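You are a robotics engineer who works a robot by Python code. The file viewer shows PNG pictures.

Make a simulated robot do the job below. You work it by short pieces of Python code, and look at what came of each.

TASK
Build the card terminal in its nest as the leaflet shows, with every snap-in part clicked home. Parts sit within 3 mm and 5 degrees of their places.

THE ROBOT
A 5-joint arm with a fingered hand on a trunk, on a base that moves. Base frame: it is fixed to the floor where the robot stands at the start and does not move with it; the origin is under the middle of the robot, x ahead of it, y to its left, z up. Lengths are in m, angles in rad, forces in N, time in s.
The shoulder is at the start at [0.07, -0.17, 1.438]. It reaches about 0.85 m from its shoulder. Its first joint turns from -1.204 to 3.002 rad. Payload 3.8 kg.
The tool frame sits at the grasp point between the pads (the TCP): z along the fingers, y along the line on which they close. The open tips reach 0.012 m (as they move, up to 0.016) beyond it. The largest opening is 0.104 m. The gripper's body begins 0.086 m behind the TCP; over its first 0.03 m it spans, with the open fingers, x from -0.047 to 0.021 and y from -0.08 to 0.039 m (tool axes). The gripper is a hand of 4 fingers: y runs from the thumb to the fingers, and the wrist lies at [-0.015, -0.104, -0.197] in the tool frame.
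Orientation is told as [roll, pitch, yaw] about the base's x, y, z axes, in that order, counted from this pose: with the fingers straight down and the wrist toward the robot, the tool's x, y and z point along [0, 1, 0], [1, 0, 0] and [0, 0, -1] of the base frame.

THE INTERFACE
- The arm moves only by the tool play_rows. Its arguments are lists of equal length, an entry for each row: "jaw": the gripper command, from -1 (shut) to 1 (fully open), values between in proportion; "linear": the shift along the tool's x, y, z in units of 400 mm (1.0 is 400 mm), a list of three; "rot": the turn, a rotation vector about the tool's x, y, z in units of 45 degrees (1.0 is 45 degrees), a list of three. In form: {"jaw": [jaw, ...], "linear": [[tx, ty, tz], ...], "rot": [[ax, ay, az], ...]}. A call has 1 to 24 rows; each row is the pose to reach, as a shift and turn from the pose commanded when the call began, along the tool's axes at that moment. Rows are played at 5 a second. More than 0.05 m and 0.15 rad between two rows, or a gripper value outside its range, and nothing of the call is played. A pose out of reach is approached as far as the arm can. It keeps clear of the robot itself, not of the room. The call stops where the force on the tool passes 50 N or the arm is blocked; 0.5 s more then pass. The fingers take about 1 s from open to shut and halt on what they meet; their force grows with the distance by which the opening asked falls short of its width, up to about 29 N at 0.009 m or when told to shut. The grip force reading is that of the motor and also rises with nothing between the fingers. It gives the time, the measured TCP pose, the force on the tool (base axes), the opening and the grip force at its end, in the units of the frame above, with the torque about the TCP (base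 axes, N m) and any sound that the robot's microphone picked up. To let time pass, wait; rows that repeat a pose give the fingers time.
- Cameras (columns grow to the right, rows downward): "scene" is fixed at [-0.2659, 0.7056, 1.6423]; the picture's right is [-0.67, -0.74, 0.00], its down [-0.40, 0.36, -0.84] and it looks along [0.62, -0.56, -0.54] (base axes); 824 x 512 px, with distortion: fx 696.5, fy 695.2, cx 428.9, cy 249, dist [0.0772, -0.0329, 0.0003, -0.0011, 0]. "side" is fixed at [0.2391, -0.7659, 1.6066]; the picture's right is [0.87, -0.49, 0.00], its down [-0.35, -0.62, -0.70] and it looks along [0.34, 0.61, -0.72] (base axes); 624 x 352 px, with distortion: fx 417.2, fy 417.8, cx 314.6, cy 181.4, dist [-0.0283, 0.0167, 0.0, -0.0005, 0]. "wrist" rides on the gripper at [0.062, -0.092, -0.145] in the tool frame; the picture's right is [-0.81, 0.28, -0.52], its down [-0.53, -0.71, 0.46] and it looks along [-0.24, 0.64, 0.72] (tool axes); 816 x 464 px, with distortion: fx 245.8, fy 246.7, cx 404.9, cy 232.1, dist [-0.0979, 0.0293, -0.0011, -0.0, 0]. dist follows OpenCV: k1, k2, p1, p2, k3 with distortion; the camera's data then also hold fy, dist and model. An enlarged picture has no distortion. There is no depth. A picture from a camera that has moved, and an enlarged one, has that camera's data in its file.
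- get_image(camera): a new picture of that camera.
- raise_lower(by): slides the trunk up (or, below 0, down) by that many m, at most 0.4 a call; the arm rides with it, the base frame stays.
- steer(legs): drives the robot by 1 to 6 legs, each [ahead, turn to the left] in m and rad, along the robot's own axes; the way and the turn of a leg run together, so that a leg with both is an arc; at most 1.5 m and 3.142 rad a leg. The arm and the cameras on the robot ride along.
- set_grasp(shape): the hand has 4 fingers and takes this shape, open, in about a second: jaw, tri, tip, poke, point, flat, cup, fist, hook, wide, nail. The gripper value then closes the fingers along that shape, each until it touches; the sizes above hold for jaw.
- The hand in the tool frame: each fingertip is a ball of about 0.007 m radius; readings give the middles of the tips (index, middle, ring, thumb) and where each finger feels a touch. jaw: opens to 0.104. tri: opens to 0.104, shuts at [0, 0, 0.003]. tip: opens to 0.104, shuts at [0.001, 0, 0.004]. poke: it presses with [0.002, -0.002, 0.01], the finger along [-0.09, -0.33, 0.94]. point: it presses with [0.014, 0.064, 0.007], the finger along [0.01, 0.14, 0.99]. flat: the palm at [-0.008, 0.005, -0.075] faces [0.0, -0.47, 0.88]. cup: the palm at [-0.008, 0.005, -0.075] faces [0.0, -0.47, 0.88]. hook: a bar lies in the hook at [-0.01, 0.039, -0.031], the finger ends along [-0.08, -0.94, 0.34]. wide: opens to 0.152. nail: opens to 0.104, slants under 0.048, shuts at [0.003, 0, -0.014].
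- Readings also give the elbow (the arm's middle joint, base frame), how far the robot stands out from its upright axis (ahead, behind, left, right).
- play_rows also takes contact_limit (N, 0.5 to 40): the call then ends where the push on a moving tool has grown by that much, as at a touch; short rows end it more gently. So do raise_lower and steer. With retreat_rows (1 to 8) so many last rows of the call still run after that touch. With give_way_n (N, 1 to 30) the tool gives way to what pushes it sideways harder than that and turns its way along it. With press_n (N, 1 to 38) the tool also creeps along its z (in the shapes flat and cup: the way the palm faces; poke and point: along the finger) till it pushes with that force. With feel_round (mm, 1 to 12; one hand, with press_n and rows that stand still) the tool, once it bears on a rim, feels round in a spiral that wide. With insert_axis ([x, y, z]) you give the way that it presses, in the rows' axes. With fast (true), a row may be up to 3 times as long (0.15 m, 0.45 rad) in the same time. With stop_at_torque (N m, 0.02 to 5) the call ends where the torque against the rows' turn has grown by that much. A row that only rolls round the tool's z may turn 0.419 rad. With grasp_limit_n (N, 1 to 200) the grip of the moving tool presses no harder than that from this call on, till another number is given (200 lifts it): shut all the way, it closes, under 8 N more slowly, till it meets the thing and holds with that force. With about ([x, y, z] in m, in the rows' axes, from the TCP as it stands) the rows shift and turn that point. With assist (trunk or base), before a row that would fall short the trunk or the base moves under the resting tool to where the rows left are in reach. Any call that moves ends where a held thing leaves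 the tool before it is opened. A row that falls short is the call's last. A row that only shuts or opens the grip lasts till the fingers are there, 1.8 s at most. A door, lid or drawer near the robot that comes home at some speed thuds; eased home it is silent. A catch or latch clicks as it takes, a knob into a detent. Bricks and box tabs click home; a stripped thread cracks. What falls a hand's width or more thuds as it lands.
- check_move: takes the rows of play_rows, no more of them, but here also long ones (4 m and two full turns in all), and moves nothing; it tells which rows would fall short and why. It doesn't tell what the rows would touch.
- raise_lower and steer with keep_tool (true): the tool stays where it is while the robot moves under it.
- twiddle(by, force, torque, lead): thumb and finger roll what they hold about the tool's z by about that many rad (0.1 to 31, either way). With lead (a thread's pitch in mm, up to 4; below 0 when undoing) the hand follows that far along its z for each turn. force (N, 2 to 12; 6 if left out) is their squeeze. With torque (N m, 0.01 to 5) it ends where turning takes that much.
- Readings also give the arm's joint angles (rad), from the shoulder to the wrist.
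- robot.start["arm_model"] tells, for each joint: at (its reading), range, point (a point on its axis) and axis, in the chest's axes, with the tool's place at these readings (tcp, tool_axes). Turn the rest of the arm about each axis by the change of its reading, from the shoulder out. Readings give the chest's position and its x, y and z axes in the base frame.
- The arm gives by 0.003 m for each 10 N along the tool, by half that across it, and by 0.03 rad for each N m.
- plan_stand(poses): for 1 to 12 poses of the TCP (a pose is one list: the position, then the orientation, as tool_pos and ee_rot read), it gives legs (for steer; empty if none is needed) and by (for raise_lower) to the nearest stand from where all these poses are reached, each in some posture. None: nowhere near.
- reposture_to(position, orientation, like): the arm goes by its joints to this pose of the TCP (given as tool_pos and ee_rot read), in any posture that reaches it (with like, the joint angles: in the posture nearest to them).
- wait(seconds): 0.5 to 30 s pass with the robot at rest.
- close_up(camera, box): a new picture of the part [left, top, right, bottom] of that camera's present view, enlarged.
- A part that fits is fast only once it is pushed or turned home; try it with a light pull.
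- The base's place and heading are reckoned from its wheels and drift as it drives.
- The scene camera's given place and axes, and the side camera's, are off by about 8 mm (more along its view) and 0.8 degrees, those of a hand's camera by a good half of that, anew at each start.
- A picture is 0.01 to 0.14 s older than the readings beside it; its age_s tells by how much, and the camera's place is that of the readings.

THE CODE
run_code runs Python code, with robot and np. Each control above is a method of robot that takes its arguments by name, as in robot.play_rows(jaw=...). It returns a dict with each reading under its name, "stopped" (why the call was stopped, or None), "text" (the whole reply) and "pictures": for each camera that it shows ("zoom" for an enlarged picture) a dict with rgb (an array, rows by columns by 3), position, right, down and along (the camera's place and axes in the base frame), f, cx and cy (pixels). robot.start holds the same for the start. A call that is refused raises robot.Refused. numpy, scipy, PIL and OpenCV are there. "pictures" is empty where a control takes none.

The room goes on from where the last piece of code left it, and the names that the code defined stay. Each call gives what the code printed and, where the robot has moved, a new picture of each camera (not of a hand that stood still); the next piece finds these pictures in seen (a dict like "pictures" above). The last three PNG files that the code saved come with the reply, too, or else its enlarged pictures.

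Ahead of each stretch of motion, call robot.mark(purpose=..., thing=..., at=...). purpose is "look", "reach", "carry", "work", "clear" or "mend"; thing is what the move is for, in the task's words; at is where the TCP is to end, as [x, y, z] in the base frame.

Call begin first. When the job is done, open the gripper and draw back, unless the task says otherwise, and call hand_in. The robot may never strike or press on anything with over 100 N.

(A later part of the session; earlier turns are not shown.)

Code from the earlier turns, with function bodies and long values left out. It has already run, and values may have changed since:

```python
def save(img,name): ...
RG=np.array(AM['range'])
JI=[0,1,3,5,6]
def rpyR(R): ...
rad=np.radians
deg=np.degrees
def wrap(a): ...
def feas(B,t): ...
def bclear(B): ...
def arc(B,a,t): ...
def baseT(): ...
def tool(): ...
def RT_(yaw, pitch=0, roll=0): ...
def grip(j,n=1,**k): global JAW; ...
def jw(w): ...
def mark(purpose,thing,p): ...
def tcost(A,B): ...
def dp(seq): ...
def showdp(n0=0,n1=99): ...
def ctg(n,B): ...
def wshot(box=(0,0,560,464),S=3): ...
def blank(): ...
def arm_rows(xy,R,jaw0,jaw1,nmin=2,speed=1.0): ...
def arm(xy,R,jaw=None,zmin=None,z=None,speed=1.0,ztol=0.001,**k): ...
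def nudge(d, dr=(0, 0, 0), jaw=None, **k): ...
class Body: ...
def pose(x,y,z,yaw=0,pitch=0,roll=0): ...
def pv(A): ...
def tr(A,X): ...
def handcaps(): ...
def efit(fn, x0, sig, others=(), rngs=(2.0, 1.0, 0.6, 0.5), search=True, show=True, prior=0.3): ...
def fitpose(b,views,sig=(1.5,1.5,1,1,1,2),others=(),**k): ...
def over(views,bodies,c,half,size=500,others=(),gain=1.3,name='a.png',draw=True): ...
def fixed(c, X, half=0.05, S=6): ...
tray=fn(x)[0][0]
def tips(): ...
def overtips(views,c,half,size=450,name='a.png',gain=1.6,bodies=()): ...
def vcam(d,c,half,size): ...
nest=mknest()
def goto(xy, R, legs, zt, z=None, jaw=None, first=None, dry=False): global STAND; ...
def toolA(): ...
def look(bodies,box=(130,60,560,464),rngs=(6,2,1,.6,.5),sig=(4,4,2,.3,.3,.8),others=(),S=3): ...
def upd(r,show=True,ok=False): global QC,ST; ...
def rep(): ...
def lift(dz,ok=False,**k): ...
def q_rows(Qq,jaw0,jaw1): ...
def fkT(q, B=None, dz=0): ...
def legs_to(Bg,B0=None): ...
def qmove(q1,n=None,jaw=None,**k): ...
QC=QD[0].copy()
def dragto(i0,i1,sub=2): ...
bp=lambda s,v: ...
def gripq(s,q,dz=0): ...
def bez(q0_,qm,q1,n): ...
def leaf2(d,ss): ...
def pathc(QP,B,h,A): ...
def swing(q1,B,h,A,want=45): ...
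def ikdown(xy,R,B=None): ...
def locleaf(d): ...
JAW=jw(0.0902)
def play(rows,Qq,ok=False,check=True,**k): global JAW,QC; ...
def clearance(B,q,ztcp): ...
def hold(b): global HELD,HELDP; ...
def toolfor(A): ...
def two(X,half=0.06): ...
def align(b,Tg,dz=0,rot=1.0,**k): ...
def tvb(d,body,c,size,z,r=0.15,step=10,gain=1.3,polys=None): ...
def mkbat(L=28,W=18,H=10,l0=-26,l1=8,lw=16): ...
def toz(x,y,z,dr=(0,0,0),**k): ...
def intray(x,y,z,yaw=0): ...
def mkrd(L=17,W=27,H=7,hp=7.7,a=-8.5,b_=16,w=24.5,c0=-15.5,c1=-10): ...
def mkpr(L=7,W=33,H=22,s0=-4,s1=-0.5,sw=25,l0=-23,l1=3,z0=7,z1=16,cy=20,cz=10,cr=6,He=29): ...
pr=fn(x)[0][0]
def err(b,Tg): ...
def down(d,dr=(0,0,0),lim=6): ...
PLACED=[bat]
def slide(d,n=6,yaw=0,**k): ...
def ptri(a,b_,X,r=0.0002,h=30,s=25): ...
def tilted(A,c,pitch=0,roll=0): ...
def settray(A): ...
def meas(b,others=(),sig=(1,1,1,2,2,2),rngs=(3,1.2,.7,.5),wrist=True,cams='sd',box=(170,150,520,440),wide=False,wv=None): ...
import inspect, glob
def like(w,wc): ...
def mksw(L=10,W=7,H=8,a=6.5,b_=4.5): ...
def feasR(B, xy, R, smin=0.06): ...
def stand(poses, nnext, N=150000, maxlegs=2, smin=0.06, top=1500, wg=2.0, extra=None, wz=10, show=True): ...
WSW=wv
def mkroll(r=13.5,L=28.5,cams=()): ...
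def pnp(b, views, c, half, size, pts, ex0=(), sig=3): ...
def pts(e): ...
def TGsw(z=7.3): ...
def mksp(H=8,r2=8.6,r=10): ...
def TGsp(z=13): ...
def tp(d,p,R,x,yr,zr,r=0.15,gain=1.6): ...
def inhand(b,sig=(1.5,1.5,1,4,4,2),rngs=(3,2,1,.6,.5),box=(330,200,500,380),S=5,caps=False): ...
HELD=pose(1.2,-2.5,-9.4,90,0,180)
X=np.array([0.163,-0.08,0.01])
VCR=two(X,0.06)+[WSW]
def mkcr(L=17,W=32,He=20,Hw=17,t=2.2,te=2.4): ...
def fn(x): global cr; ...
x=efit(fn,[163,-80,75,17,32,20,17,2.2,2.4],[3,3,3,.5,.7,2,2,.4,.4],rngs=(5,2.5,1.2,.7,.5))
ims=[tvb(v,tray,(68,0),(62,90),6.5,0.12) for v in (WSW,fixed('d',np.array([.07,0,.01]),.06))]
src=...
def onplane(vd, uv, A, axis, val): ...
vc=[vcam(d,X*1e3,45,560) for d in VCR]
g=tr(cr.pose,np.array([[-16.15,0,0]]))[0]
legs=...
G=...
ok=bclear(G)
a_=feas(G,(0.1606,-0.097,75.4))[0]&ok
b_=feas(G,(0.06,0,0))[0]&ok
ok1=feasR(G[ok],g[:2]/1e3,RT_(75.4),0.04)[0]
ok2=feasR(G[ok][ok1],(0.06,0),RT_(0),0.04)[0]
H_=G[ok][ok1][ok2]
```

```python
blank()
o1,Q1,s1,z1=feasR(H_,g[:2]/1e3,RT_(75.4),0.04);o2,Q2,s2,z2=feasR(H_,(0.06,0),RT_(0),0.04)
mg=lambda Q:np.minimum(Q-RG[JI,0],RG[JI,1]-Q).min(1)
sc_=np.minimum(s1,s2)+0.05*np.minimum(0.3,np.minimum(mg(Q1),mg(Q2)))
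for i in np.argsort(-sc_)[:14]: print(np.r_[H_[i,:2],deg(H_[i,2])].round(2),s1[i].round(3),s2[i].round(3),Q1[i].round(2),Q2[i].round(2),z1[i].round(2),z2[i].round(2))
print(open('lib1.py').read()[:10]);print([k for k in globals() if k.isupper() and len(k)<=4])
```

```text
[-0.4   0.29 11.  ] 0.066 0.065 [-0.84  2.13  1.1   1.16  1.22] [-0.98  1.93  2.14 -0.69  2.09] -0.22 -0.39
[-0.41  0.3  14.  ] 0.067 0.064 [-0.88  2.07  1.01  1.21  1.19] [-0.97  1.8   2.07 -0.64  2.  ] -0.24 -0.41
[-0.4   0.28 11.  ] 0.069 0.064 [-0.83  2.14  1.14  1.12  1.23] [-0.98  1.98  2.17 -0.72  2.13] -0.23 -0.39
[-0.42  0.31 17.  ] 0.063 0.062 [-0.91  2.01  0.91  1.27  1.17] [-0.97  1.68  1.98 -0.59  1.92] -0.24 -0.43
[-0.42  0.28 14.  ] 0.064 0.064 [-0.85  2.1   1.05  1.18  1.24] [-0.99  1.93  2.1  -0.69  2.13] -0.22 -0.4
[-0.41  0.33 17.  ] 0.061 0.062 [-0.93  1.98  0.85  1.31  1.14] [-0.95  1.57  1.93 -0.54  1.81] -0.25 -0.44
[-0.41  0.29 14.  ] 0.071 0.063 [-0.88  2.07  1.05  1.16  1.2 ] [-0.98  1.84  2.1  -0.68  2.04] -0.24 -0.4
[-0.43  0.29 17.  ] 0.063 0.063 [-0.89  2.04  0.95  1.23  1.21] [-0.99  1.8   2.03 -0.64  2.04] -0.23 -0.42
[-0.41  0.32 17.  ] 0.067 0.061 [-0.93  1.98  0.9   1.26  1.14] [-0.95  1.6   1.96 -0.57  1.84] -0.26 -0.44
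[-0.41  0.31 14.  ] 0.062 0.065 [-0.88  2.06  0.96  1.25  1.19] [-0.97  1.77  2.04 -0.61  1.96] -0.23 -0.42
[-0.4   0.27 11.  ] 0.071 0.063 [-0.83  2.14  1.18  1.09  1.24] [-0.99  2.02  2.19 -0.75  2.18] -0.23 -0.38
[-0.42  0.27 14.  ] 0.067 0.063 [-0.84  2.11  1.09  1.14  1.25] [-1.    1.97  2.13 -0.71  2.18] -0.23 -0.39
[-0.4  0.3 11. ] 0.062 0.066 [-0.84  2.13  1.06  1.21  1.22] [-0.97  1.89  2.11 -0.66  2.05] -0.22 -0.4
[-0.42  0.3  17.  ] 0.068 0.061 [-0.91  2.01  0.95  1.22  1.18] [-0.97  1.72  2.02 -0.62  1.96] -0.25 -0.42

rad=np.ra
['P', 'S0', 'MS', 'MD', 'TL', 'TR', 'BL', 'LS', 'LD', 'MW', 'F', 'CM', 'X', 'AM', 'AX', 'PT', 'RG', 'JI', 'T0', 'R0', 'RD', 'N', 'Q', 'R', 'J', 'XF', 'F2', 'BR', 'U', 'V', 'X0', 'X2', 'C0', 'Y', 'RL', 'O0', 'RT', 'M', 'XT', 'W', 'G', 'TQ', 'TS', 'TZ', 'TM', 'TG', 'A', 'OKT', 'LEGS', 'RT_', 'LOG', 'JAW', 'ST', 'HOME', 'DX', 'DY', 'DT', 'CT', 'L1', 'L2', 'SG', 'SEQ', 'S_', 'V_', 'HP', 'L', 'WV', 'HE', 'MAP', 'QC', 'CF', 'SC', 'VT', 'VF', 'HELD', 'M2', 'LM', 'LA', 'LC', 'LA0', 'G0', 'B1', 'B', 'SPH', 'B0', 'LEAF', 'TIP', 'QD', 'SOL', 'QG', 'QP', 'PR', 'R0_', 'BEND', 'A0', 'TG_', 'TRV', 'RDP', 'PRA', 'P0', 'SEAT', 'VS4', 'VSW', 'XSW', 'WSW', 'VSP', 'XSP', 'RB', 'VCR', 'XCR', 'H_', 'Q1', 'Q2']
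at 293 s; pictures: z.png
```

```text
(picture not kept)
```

```python
blank()
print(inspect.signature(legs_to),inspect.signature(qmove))
src='''
def chkq(q):
    rows=q_rows(np.array([QC,q]),JAW,JAW);return robot.check_move(**rows)['text'].split('\\n')[0][:160]
def legs2(Bt,N=400000,tol=(0.012,0.012,2.5),nl=(1,2)):
    # cheapest one or two arcs to a base pose (x,y,deg)
    g=np.random.default_rng(0);B0=baseT();Bt=np.array([Bt[0],Bt[1],rad(Bt[2])]);out=[]
    def last(B):
        dx=Bt[0]-B[:,0];dy=Bt[1]-B[:,1];t=wrap(Bt[2]-B[:,2]);h=B[:,2]+t/2;L=dx*np.cos(h)+dy*np.sin(h);return L/np.sinc(t/2/np.pi),t,np.abs(-dx*np.sin(h)+dy*np.cos(h))
    for n in nl:
        K=1 if n==1 else N;B=np.tile(B0,(K,1));ok=np.ones(K,bool);cost=np.zeros(K);L=[]
        for l in range(n):
            if l<n-1: a=g.normal(0,0.25,K);t=g.normal(0,0.7,K)
            else: a,t,e=last(B);ok&=e<tol[0];cost+=e*30
            for f in(.25,.5,.75,1): ok&=bclear(arc(B,a*f,t*f))
            B=arc(B,a,t);cost+=1.5+np.hypot(a/0.15,t/0.5);L.append(np.c_[a,t])
        if ok.any():
            i=np.where(ok)[0][cost[ok].argmin()];out.append((round(cost[i],1),[l[i].round(3).tolist() for l in L],np.r_[B[i,:2],deg(B[i,2])].round(3)))
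    out.sort(key=lambda o:o[0]);print(out);return out[0][1] if out else None
def trace(legs,q=None):
    B=baseT()[None];o=[]
    for a,t in legs:
        for f in np.linspace(0,1,5)[1:]: o.append(fkT(QC if q is None else q,arc(B,a*f,t*f)[0])[0][:2])
        B=arc(B,a,t)
    print('hand track',np.round(o,2).tolist())
'''
open('lib19.py','w').write(src);exec(src)
Bt=np.array([[-0.41,0.29,rad(14)]])
for xy,R in((g[:2]/1e3,RT_(75.4)),((0.06,0),RT_(0))):
    o,Q,s_,z=feasR(Bt,xy,R,0.04);print(Q.round(2),s_,chkq(Q[0]))
legs=legs2((-0.41,0.29,14));trace(legs)
goto(g[:2]/1e3,RT_(75.4),legs,0.07,dry=True)
```

```text
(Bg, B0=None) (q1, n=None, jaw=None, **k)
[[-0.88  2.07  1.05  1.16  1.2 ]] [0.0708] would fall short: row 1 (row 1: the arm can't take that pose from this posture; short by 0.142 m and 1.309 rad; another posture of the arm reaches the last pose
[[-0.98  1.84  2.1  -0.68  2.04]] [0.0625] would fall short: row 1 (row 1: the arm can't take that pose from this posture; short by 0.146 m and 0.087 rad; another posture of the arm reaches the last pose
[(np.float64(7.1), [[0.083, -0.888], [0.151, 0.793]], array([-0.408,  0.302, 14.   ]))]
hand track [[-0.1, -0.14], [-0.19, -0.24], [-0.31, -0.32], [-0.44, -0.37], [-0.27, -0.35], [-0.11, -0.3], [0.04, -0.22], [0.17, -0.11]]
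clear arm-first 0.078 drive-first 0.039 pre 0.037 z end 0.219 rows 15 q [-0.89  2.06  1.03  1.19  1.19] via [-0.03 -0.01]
at 293 s; pictures: scene, wrist, side, z.png
```

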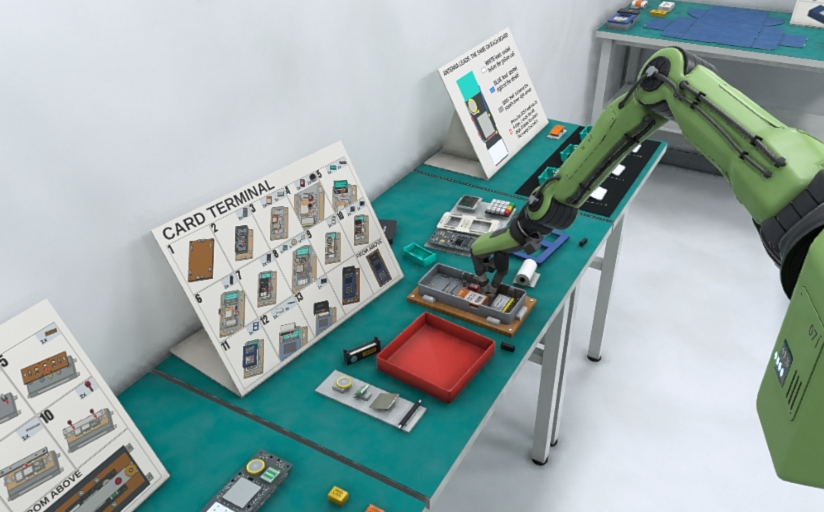

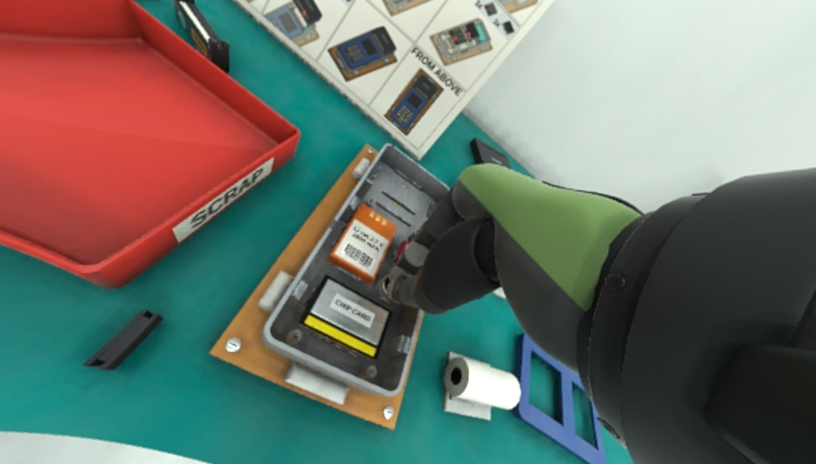

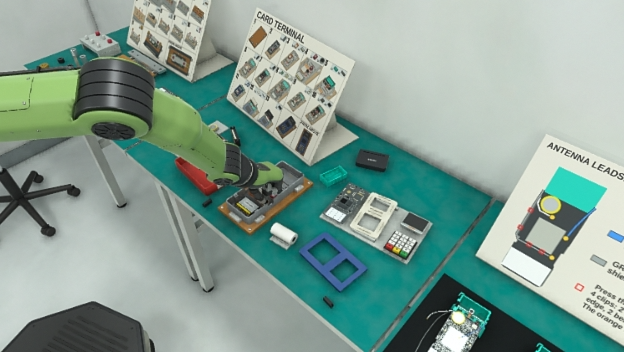

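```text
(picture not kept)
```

```python
blank()
src='''
def chkq(*qs):
    P_=[QC]+list(qs);n=24//len(qs);Qq=[QC]+[a+(b-a)*s for a,b in zip(P_,P_[1:]) for s in np.linspace(0,1,n+1)[1:]]
    return robot.check_move(**q_rows(np.array(Qq),JAW,JAW))['text'].split('\\n')[0][:200]
'''
open('lib20.py','w').write(src);exec(src)
qa=feasR(Bt,g[:2]/1e3,RT_(75.4),0.04)[1][0];qb=feasR(Bt,(0.06,0),RT_(0),0.04)[1][0]
print(chkq(qa));print(chkq(qb))
```

```text
every row is in reach
every row is in reach
at 293 s; pictures: scene, wrist, side, z.png
```

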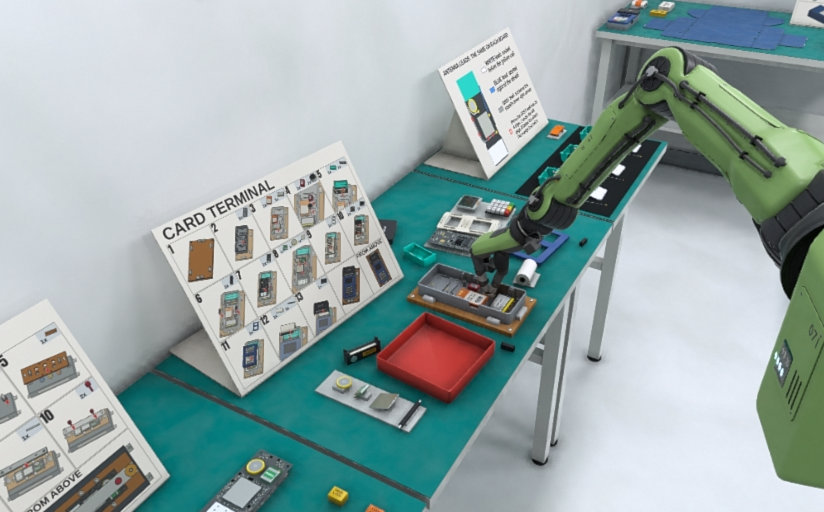

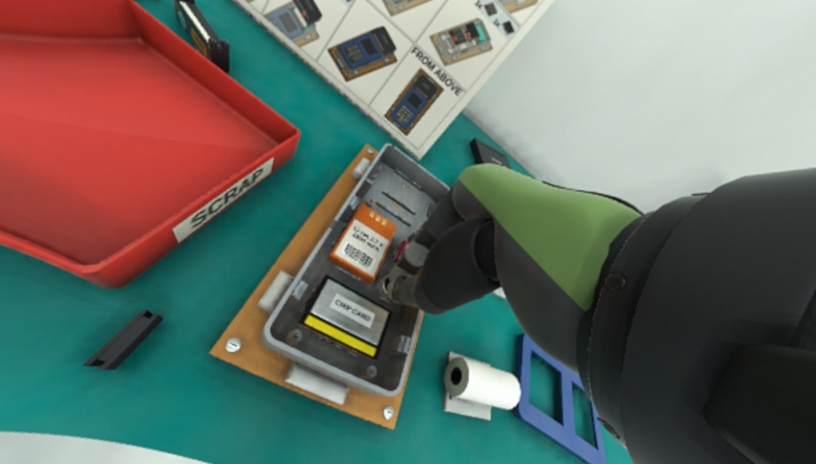

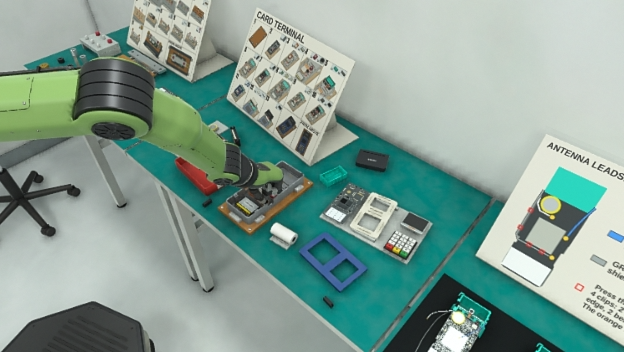

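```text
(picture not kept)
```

```python
blank()
mark('reach','paper cradle',np.r_[g[:2]/1e3,0.016])
goto(g[:2]/1e3,RT_(75.4),legs,0.07,z=0.07,jaw=jw(0.014),first='arm')
wv=look([tray,nest,cr],(60,60,560,464),rngs=(25,8,3,1,.6,.5),sig=(12,12,3,.3,.3,1.5),others=PLACED)
over([wv],[cr,tray,nest],[100,-50,10],130,size=800);rep()
```

```text
clear arm-first 0.078 drive-first 0.039 pre 0.037 z end 0.219 rows 15 q [-0.89  2.06  1.03  1.19  1.19] via [-0.03 -0.01]
base [-0.4111  0.2994] 13.7 None
t=305.9 tcp [ 156.2 -101.3   71.7] rpy [-0.   -0.11 75.31] F [0.4, 0.1, -0.7] w 0.0145 gf 0.1  
fit [((876, 848), 'inl 762', '0.05')] sd [0.13 0.11 0.23 0.05 0.06 0.04]
cam moved [ 2.67  3.24 -0.65  0.05  0.13  0.32]
tcp moved by [ 2.67  3.24 -0.65] turn [0.05 0.13 0.32]
t=305.9 tcp [158.9 -98.1  71.1] rpy [ 0.   -0.11 75.63] F [0.4, 0.1, -0.7] w 0.0145 gf 0.1
at 306 s; pictures: scene, wrist, side, z.png, a.png
```

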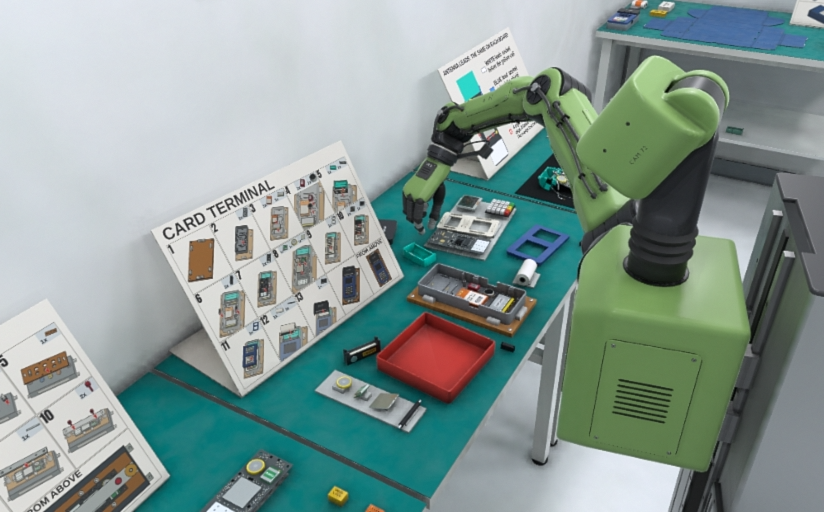

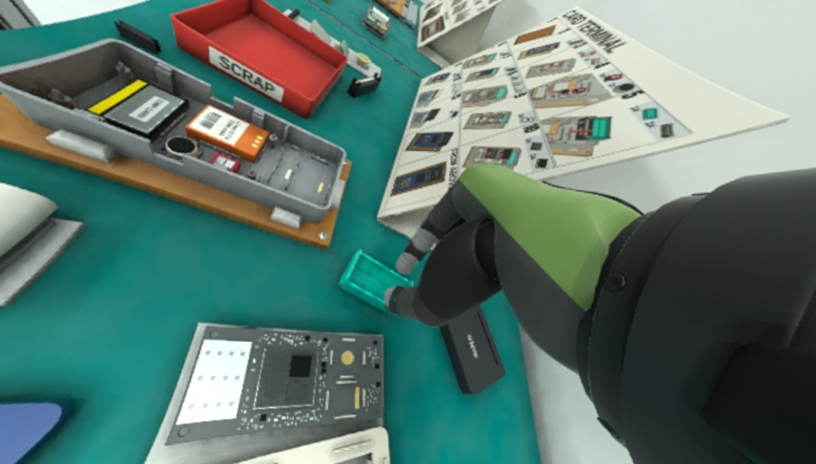

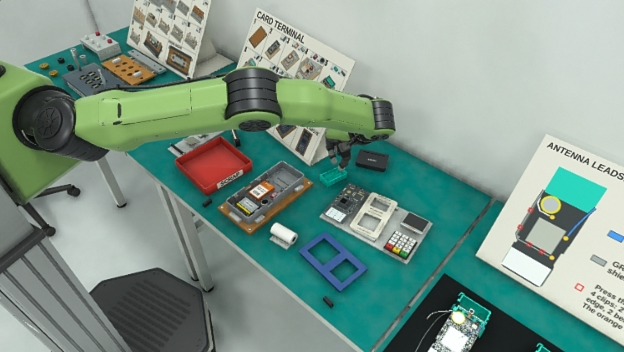

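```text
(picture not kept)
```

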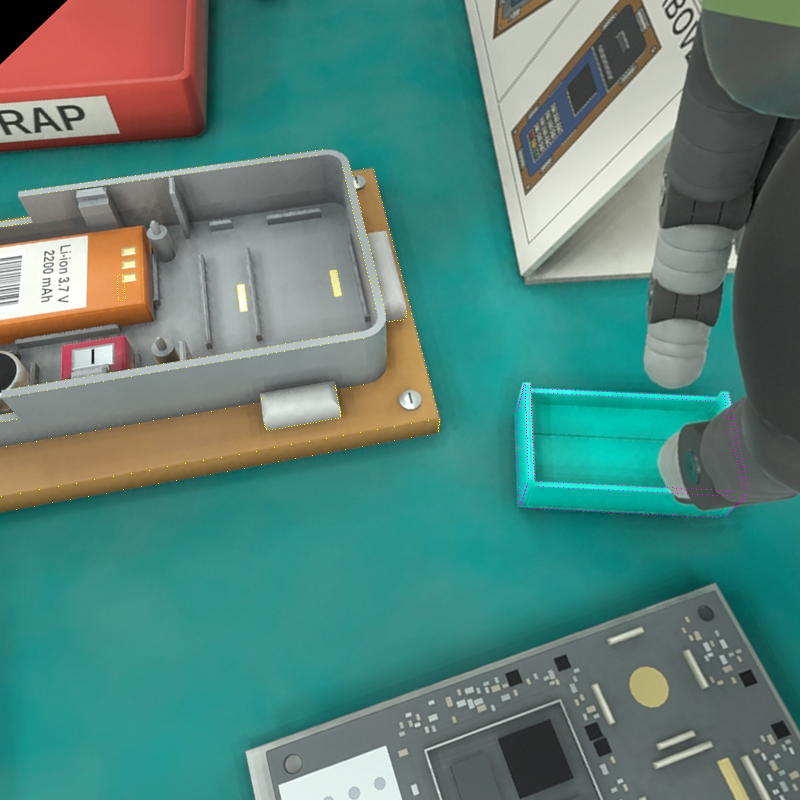

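```python
blank()
WBD=like(wshot((130,290,520,464),6),wv);WBD['caps']=handcaps()
p=tool()[0]*1e3;gg=tr(cr.pose,np.array([[-15.6,-0.6,0]]))[0]
nudge([gg[0]-p[0],gg[1]-p[1],31-p[2]])
wv=look([tray,nest,cr],(60,60,560,464),rngs=(4,1.5,.6,.5),sig=(1.5,1.5,1.5,.3,.3,.3),others=PLACED,S=4)
print(tr(np.linalg.inv(cr.pose),tips()).round(1))
overtips([wv]+two(gg/1e3,0.05),gg+[0,0,20],45,size=520,bodies=[cr])
```

```text
t=307.8 tcp [159.8 -97.2  30.4] rpy [-0.11 -0.23 75.69] F [1.2, 0.2, 0.0] w 0.0145 gf 0.2  
fit [((720, 662), 'inl 632', '0.04')] sd [0.1  0.14 0.23 0.05 0.07 0.05]
cam moved [ 0.22 -0.11  1.5   0.05  0.14 -0.11]
tcp moved by [ 0.22 -0.11  1.5 ] turn [ 0.05  0.14 -0.11]
[[ -3.1   0.9  27.5]
 [-20.2  -7.   79.2]
 [-23.9 -24.1  86.7]
 [-30.6   0.2  29. ]]
at 308 s; pictures: scene, wrist, side, z.png, a.png
```

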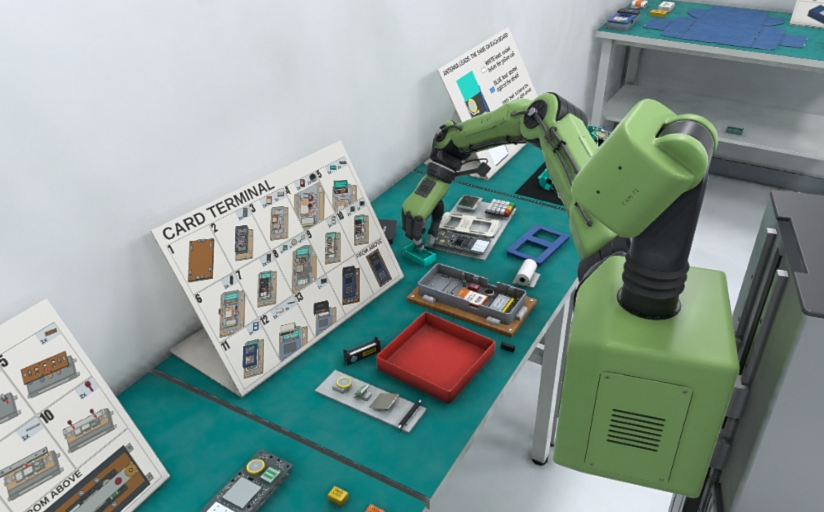

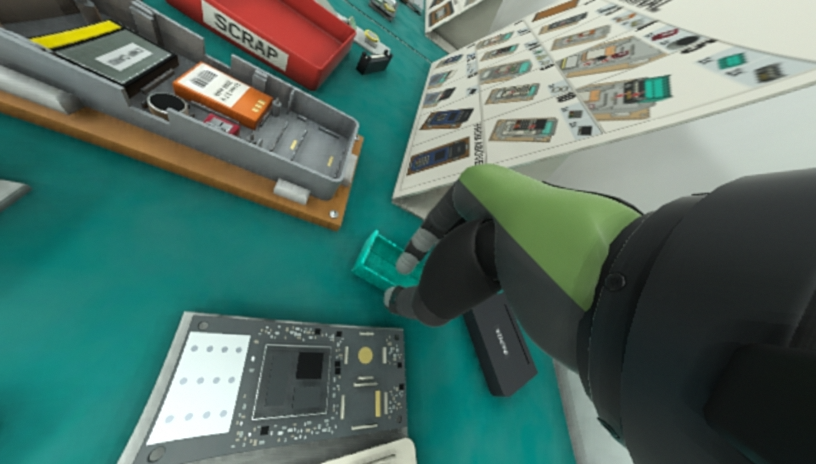

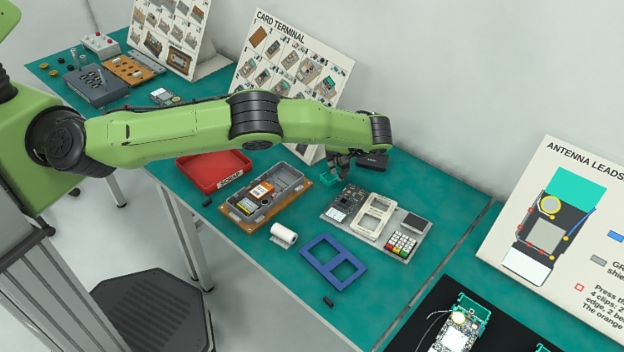

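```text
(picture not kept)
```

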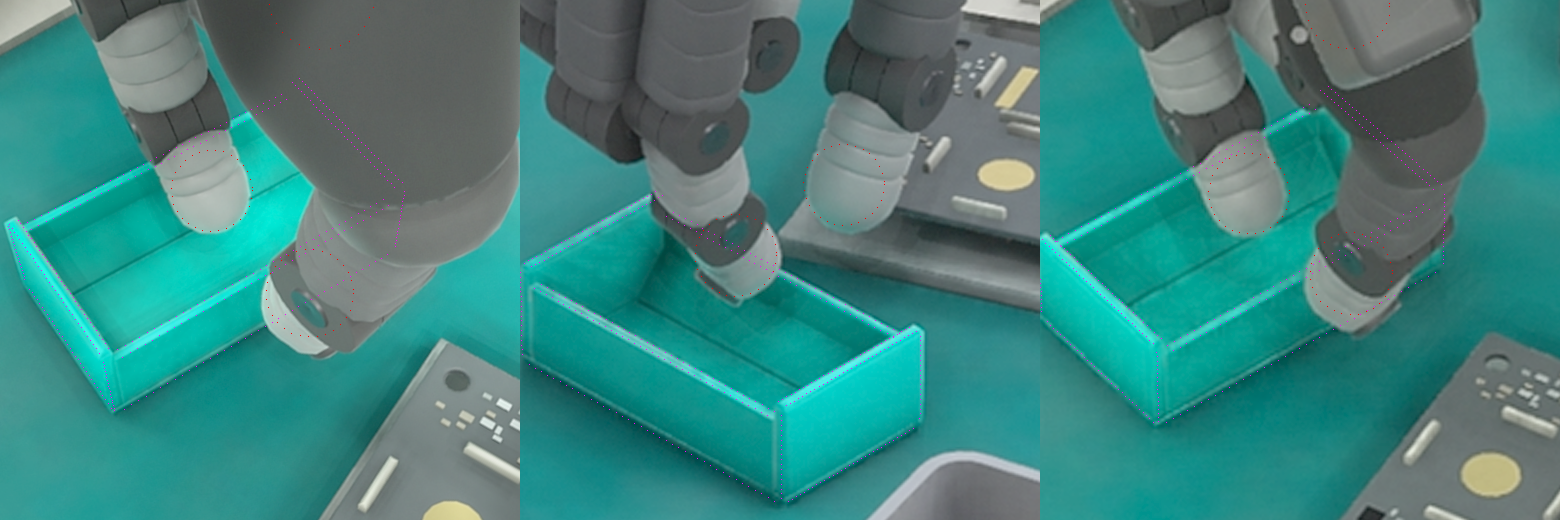

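```python
blank()
down([0.2,0.5,-15],lim=2)
print(tr(np.linalg.inv(cr.pose),tips()).round(1))
grip(-1,1,grasp_limit_n=7)
hold(cr)
mark('carry','paper cradle',np.array([0.060,0,0.030]))
lift(0.015)
cr.pose=toolA()@HELD
wv=look([tray,nest],(60,60,560,464),rngs=(4,1.5,.6,.5),sig=(1.5,1.5,1.5,.3,.3,.3),others=PLACED+[cr],S=4)
fv=two(cr.pose[:3,3]/1e3,0.05);fitpose(cr,[wv]+fv,sig=(1.5,1.5,1.5,4,4,3),rngs=(4,2,1,.6,.5));hold(cr);print(pv(HELD))
overtips([wv]+fv,cr.pose[:3,3]+[0,0,12],45,size=520,bodies=[cr])
```

```text
t=310.0 tcp [160.  -98.9  17.1] rpy [-0.   -0.17 75.53] F [0.7, -0.1, 0.3] w 0.0145 gf 0.0  
[[ -4.7   0.5  12.7]
 [-21.7  -7.6  64.4]
 [-25.4 -24.7  71.8]
 [-32.2  -0.3  14.2]]
t=311.1 tcp [159.9 -98.7  17.2] rpy [-0.11 -0.17 75.53] F [0.8, 0.4, 0.4] w 0.0002 gf 7.1  {'mean force': [0.0, 0.14, 0.31]}
t=312.1 tcp [160.2 -97.7  30.6] rpy [-0.   -0.17 75.53] F [-0.3, -0.6, -0.2] w 0.0 gf 7.2  
fit [((520, 511), 'inl 507', '0.03')] sd [0.13 0.18 0.25 0.05 0.07 0.06]
cam moved [-0.48 -1.25 -1.98 -0.02  0.24 -0.02]
tcp moved by [-0.48 -1.25 -1.98] turn [-0.02  0.24 -0.02]
fit [((186, 104), 'inl 91', '0.06'), ((292, 213), 'inl 105', '0.25'), ((193, 156), 'inl 101', '0.18')] sd [0.09 0.09 0.07 0.21 0.17 0.18]
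cradle [162.03 -82.44  11.12  81.16   6.34  -0.77]
[  1.87  16.52  17.52  84.34  -6.51 179.24]
at 312 s; pictures: scene, wrist, side, z.png, a.png
```

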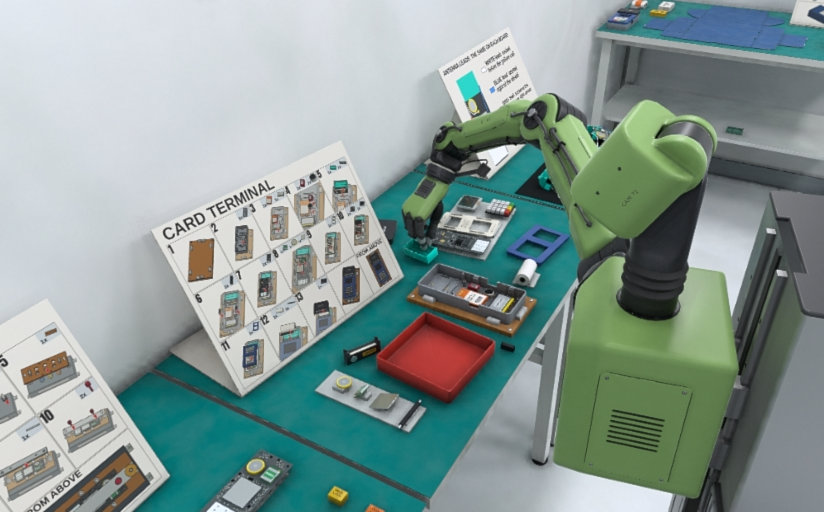

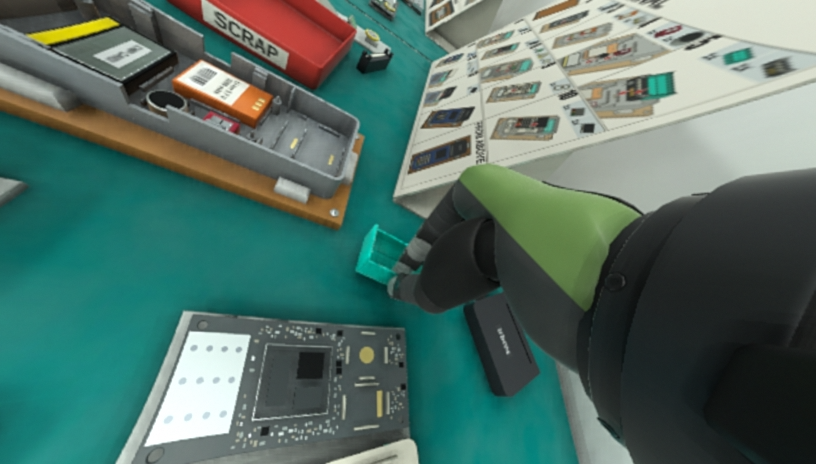

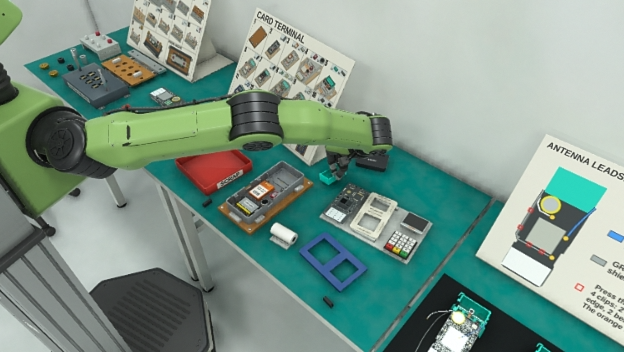

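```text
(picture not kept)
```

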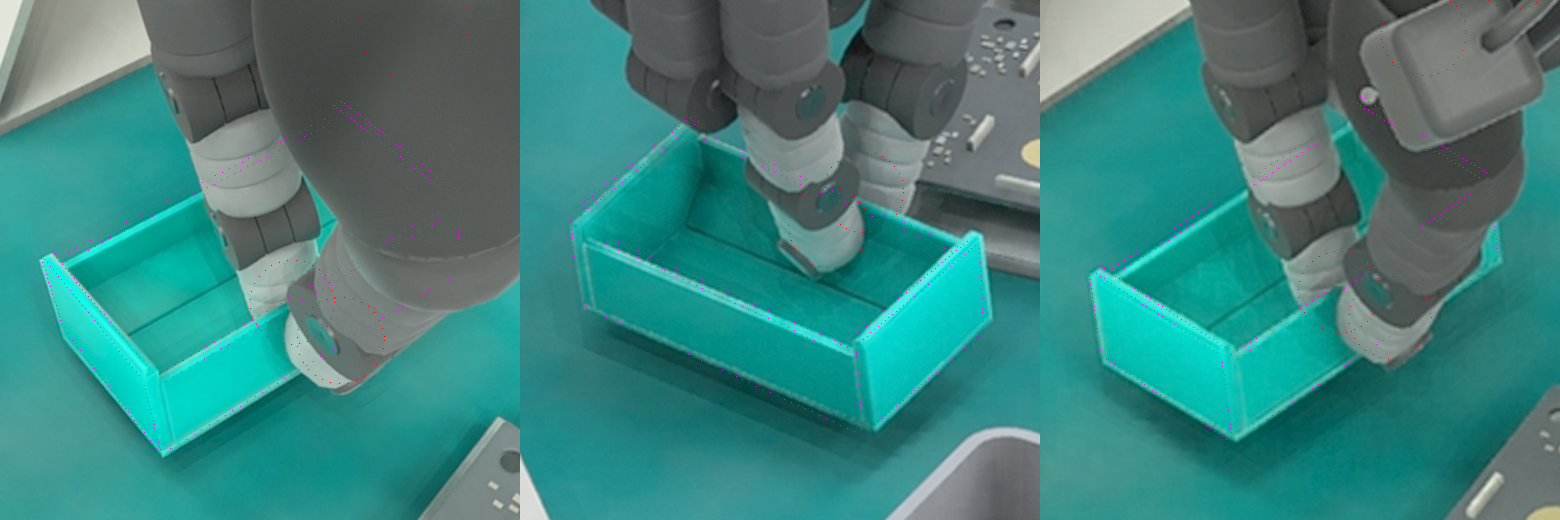

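```python
blank()
for k in range(2): fitpose(cr,[wv]+fv,sig=(1.2,1.2,1.2,4,4,3),rngs=(4,2,1,.6,.5),prior=0.05)
hold(cr);print(pv(HELD));print(ST['fingertips'])
over([wv]+fv,[cr],cr.pose[:3,3]+[0,0,12],45,size=520)
def TGcr(z=3.0): return intray(75.4,0,z,0)
p,R=toolfor(TGcr());print(p,deg(rpyR(R)))
try:
    rows,zs,Qq=arm_rows(p[:2],R,JAW,JAW);print(zs.round(3),Qq[-1].round(2),[round(clearance(baseT(),q,max(z-zs.min()+0.07,0)),3) for q,z in zip(Qq,zs)]);print(robot.check_move(**rows)['text'][:100]);print(feasR(baseT()[None],p[:2],R,0.01))
except Exception as e: print(e)
```

```text
fit [((186, 154), 'inl 130', '0.05'), ((292, 288), 'inl 202', '0.15'), ((194, 173), 'inl 113', '0.12')] sd [0.07 0.07 0.06 0.17 0.14 0.14]
cradle [161.09 -83.85  11.02  82.39   9.71   0.93]
fit [((186, 153), 'inl 131', '0.05'), ((292, 288), 'inl 202', '0.15'), ((194, 173), 'inl 114', '0.12')] sd [0.07 0.07 0.06 0.17 0.14 0.14]
cradle [161.09 -83.85  11.02  82.39   9.71   0.93]
[   2.42   14.92   17.61   83.11   -9.88 -179.05]
[[0.0023, 0.005, 0.0038], [-0.0081, -0.0037, -0.0568], [-0.0249, -0.0062, -0.0643], [-0.0001, -0.0061, 0.0026]]
[ 0.0582 -0.0001  0.0277] [ 0.1735 -9.8508 -6.7486]
[ 0.029  0.021  0.001 -0.025 -0.052 -0.079 -0.102 -0.121 -0.135 -0.144 -0.148 -0.147 -0.143 -0.137 -0.132 -0.129] [-0.73  1.36  2.17 -0.87  1.61] [np.float64(0.088), np.float64(0.086), np.float64(0.078), np.float64(0.067), np.float64(0.055), np.float64(0.044), np.float64(0.036), np.float64(0.031), np.float64(0.029), np.float64(0.03), np.float64(0.035), np.float64(0.042), np.float64(0.05), np.float64(0.058), np.float64(0.064), np.float64(0.067)]
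every row is in reach
fingertips at the last pose, as now bent (base frame): [[0.542, -0.046, 0.69],
(array([ True]), array([[-0.7237,  1.3401,  2.1638, -0.8574,  1.5856]]), array([0.0228]), array([-0.3978]))
at 312 s; pictures: scene, wrist, side, z.png, a.png
```

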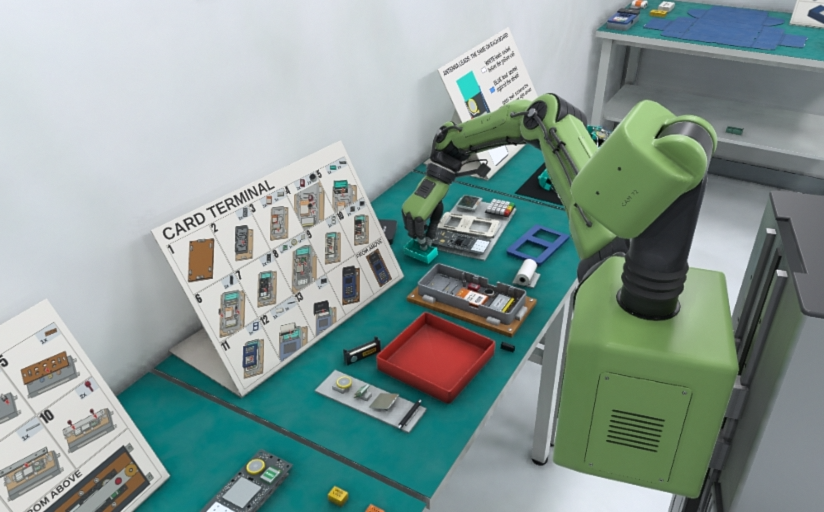

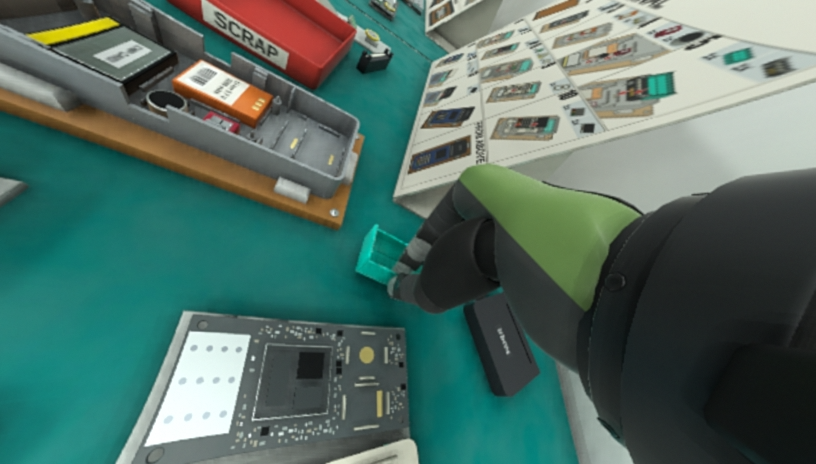

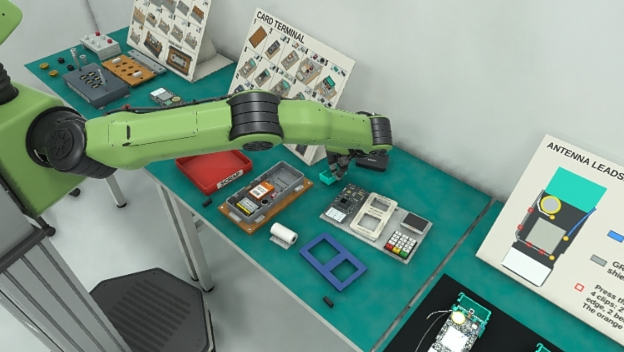

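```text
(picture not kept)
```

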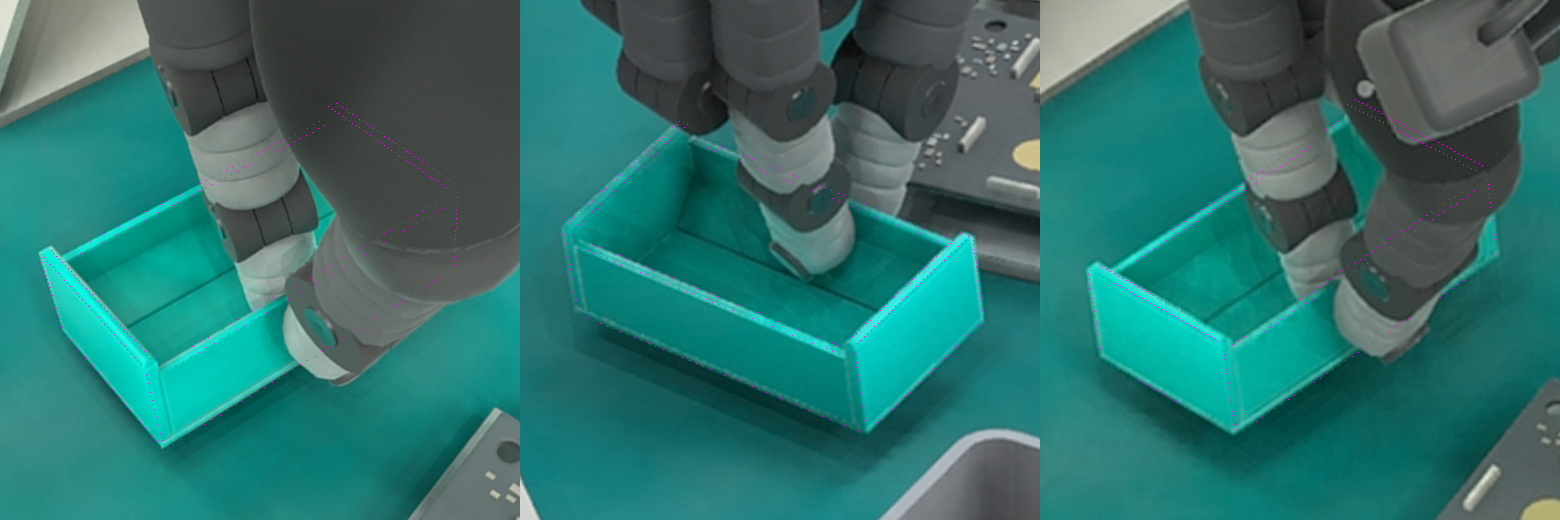

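```python
blank()
src='''
GRID=np.array([[u,v,rad(h)] for u in np.arange(-.72,-.28,.02) for v in np.arange(-.5,.9,.02) for h in np.arange(-60,120,4)]);GRID=GRID[bclear(GRID)]
def stands(poses,smin=0.055,n=8,nnext=None,wd=1.0):
    B=GRID;S=np.ones(len(B));Z=np.zeros((len(B),0))
    for xy,R in poses:
        dx=xy[0]-B[:,0];dy=xy[1]-B[:,1];c=np.cos(B[:,2]);s=np.sin(B[:,2]);x=c*dx+s*dy;y=-s*dx+c*dy;w=deg(wrap(np.arctan2(R[1,1],R[0,1])-B[:,2]))
        m=(x>0.1)&(x<0.72)&(y<-0.15)&(y>-0.78)&(w>-48)&(w<115);B,S,Z=B[m],S[m],Z[m]
        if not len(B): print('none');return None
        o,Q,s_,z=feasR(B,xy,R,smin);o&=(Q[:,2]>0.5)&(Q[:,2]<2.3);B,S,Z=B[o],np.minimum(S,s_)[o],np.c_[Z,z][o]
        if not len(B): print('none');return None
    c=wd*tcost(baseT()[None],B)[0]-60*np.minimum(S,0.085)+(ctg(nnext,B) if nnext else 0)
    i=np.argsort(c)[:n];print(len(B),'stands')
    for j in i: print(np.r_[B[j,:2],deg(B[j,2])].round(2),'cost',c[j].round(1),'s',S[j].round(3),Z[j].round(2))
    return np.c_[B[i,:2],deg(B[i,2])]
'''
open('lib21.py','w').write(src);exec(src)
fv=two(pr.pose[:3,3]/1e3,0.06);fitpose(pr,fv,sig=(2,2,.2,.1,.1,3),rngs=(4,2,1,.6,.5));over(fv,[pr],pr.pose[:3,3]+[0,0,10],50,size=600)
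yp=pv(pr.pose)[3];xp=pr.pose[:2,3]/1e3
S1=stands([(p[:2],R),(xp,RT_(yp)),((0.0486,0),RT_(0))])
S2=stands([(p[:2],R),((0.0486,0),RT_(0))])
S3=stands([(xp,RT_(yp)),((0.0486,0),RT_(0))])
S4=stands([(xp,RT_(yp+90)),((0.0486,0),RT_(90))])
```

```text
fit [((304, 286), 'inl 251', '0.03'), ((295, 54), 'inl 18', '0.39')] sd [0.13 0.18 0.18 0.15 0.15 0.17]
printer [ 95.77 234.4   -0.28 -27.19   0.01   0.  ]
1 stands
[-0.32  0.72  8.  ] cost 8.5 s 0.058 [-0.36 -0.46 -0.32]
1070 stands
[-0.44  0.3   4.  ] cost -2.0 s 0.064 [-0.31 -0.35]
[-0.42  0.3   4.  ] cost -1.7 s 0.059 [-0.31 -0.36]
[-0.44  0.3   8.  ] cost -1.7 s 0.057 [-0.33 -0.37]
[-0.44  0.32  0.  ] cost 0.3 s 0.074 [-0.29 -0.33]
[-0.42  0.32  0.  ] cost 1.0 s 0.069 [-0.3  -0.34]
[-0.42  0.34 -4.  ] cost 1.3 s 0.079 [-0.28 -0.32]
[-0.44  0.32  4.  ] cost 1.6 s 0.066 [-0.31 -0.36]
[-0.48  0.32  4.  ] cost 1.8 s 0.076 [-0.3  -0.34]
1 stands
[-0.32  0.72  8.  ] cost 8.5 s 0.058 [-0.46 -0.32]
1959 stands
[-0.46  0.28 24.  ] cost -3.1 s 0.09 [-0.23 -0.41]
[-0.48  0.26 28.  ] cost -2.8 s 0.102 [-0.25 -0.41]
[-0.5   0.26 28.  ] cost -2.7 s 0.094 [-0.23 -0.39]
[-0.48  0.28 24.  ] cost -2.6 s 0.078 [-0.2  -0.39]
[-0.52  0.26 32.  ] cost -2.5 s 0.107 [-0.27 -0.4 ]
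[-0.52  0.26 28.  ] cost -2.5 s 0.082 [-0.2  -0.37]
[-0.54  0.24 36.  ] cost -2.4 s 0.109 [-0.29 -0.4 ]
[-0.54  0.24 32.  ] cost -2.4 s 0.093 [-0.23 -0.37]
at 312 s; pictures: z.png, a.png
```

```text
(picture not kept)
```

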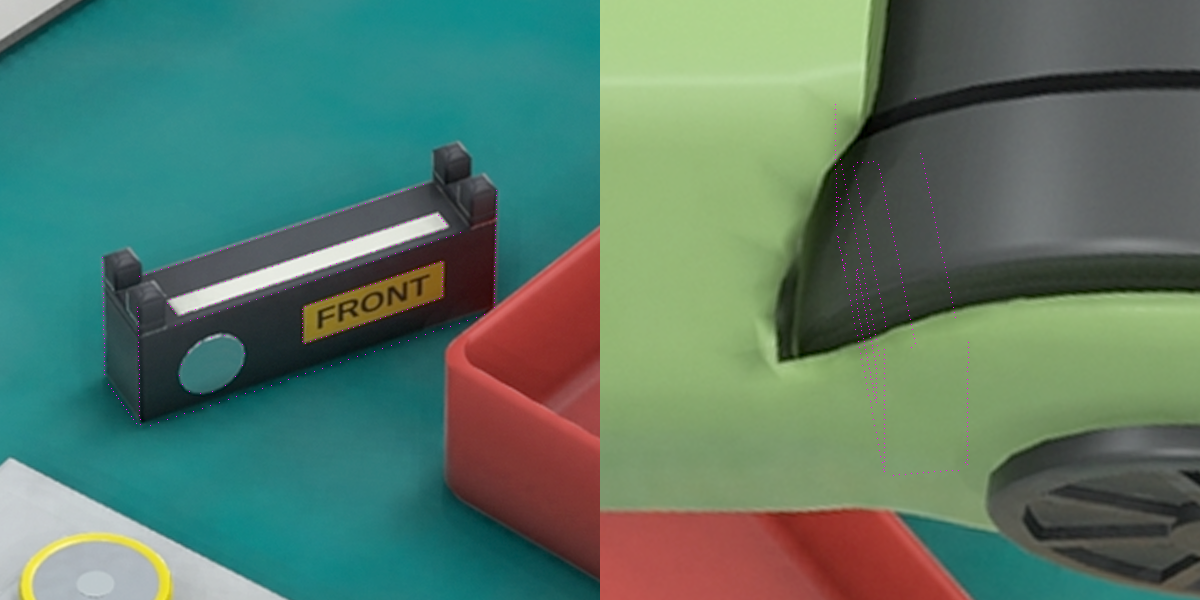

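```python
blank()
S1=stands([(p[:2],R),(xp,RT_(yp+90)),((0.0486,0),RT_(90))],smin=0.045)
for tl in(0,4,6,8):
    p_,R_=toolfor(tilted(TGcr(),(0,0,0),tl));print(tl,deg(rpyR(R_)).round(1),feasR(baseT()[None],p_[:2],R_,0.01))
    S1=stands([(p_[:2],R_),(xp,RT_(yp+90)),((0.0486,0),RT_(90))],smin=0.05,n=2)
```

```text
27 stands
[-0.5   0.34 20.  ] cost 5.1 s 0.046 [-0.41 -0.17 -0.33]
[-0.52  0.38 20.  ] cost 5.7 s 0.057 [-0.41 -0.2  -0.28]
[-0.54  0.38 24.  ] cost 5.7 s 0.054 [-0.42 -0.24 -0.27]
[-0.5   0.36 20.  ] cost 5.7 s 0.047 [-0.42 -0.21 -0.33]
[-0.52  0.4  20.  ] cost 6.0 s 0.06 [-0.41 -0.22 -0.26]
[-0.54  0.4  24.  ] cost 6.2 s 0.053 [-0.43 -0.26 -0.25]
[-0.5   0.38 20.  ] cost 6.6 s 0.049 [-0.43 -0.24 -0.32]
[-0.48  0.38 16.  ] cost 6.8 s 0.053 [-0.41 -0.18 -0.32]
0 [ 0.2 -9.9 -6.7] (array([ True]), array([[-0.7237,  1.3401,  2.1638, -0.8574,  1.5856]]), array([0.0228]), array([-0.3978]))
20 stands
[-0.52  0.38 20.  ] cost 5.7 s 0.057 [-0.41 -0.2  -0.28]
[-0.54  0.38 24.  ] cost 5.7 s 0.054 [-0.42 -0.24 -0.27]
4 [-0.3 -5.9 -6.7] (array([ True]), array([[-0.8783,  1.659 ,  2.1693, -0.8445,  1.9269]]), array([0.0419]), array([-0.3899]))
40 stands
[-0.5   0.34 20.  ] cost 4.4 s 0.059 [-0.41 -0.17 -0.33]
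[-0.48  0.32 20.  ] cost 4.4 s 0.052 [-0.41 -0.17 -0.36]
6 [-0.5 -3.9 -6.7] (array([ True]), array([[-0.9396,  1.7662,  2.1499, -0.8224,  2.0428]]), array([0.0476]), array([-0.3943]))
47 stands
[-0.5   0.32 24.  ] cost 3.6 s 0.055 [-0.43 -0.24 -0.36]
[-0.5   0.34 20.  ] cost 4.1 s 0.064 [-0.41 -0.17 -0.33]
8 [-0.8 -1.9 -6.7] (array([ True]), array([[-0.9964,  1.8581,  2.124 , -0.7953,  2.1423]]), array([0.0521]), array([-0.4009]))
49 stands
[-0.5  0.3 28. ] cost 2.2 s 0.052 [-0.45 -0.28 -0.39]
[-0.48  0.3  24.  ] cost 2.4 s 0.053 [-0.43 -0.24 -0.39]
at 312 s; pictures: z.png
```

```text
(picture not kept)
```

```python
blank()
def TGcr(z=3.0,tl=5): return tilted(intray(75.3,0,z,0),(17,0,0),tl)
p,R=toolfor(TGcr());print(p,deg(rpyR(R)))
arm(p[:2],R,zmin=0.068,z=p[2]+0.034)
cr.pose=toolA()@HELD
vs=meas(cr,sig=(2.5,2.5,2,4,4,4),rngs=(6,3,1.5,.6,.5),box=(170,120,520,464));print(err(cr,TGcr()));hold(cr);print(pv(HELD));print(tr(np.linalg.inv(tray.pose),tips()).round(1))
over(vs,[cr,tray],cr.pose[:3,3]+[0,0,0],55,size=520)
```

```text
[ 0.0595 -0.0001  0.0307] [-0.4154 -4.885  -6.673 ]
t=319.2 tcp [61.1 -0.2 64.3] rpy [-0.4  -4.76 -6.49] F [0.5, -1.1, -0.1] w 0.0 gf 6.7  
tray [ 0.66  0.23  9.99  0.08  0.07 -0.05]
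fit [((369, 366), 'inl 342', '0.04')] sd [0.26 0.07 0.19 0.08 0.16 0.05]
cam moved [ 0.46  1.61 -0.88 -0.06 -0.07 -0.03]
tcp moved by [ 0.46  1.61 -0.88] turn [-0.06 -0.07 -0.03]
fit [((184, 166), 'inl 139', '0.06'), ((213, 204), 'inl 176', '0.05'), ((190, 153), 'inl 83', '0.21')] sd [0.09 0.08 0.09 0.15 0.17 0.14]
cradle [75.79  0.1  48.5  -0.86  4.57  0.81]
in shell [75.08 -0.27 38.6  -0.94  4.5   0.86]
[-0.24 -0.24 34.12  0.85 -0.51 -1.01]
[   0.44   12.99   16.04   84.22   -9.26 -178.31]
[[ 66.4   0.8  50.2]
 [ 51.8  -6.1 111.4]
 [ 47.8 -22.6 119.5]
 [ 55.5   2.5  50.4]]
at 319 s; pictures: scene, wrist, side, z.png, a.png
```

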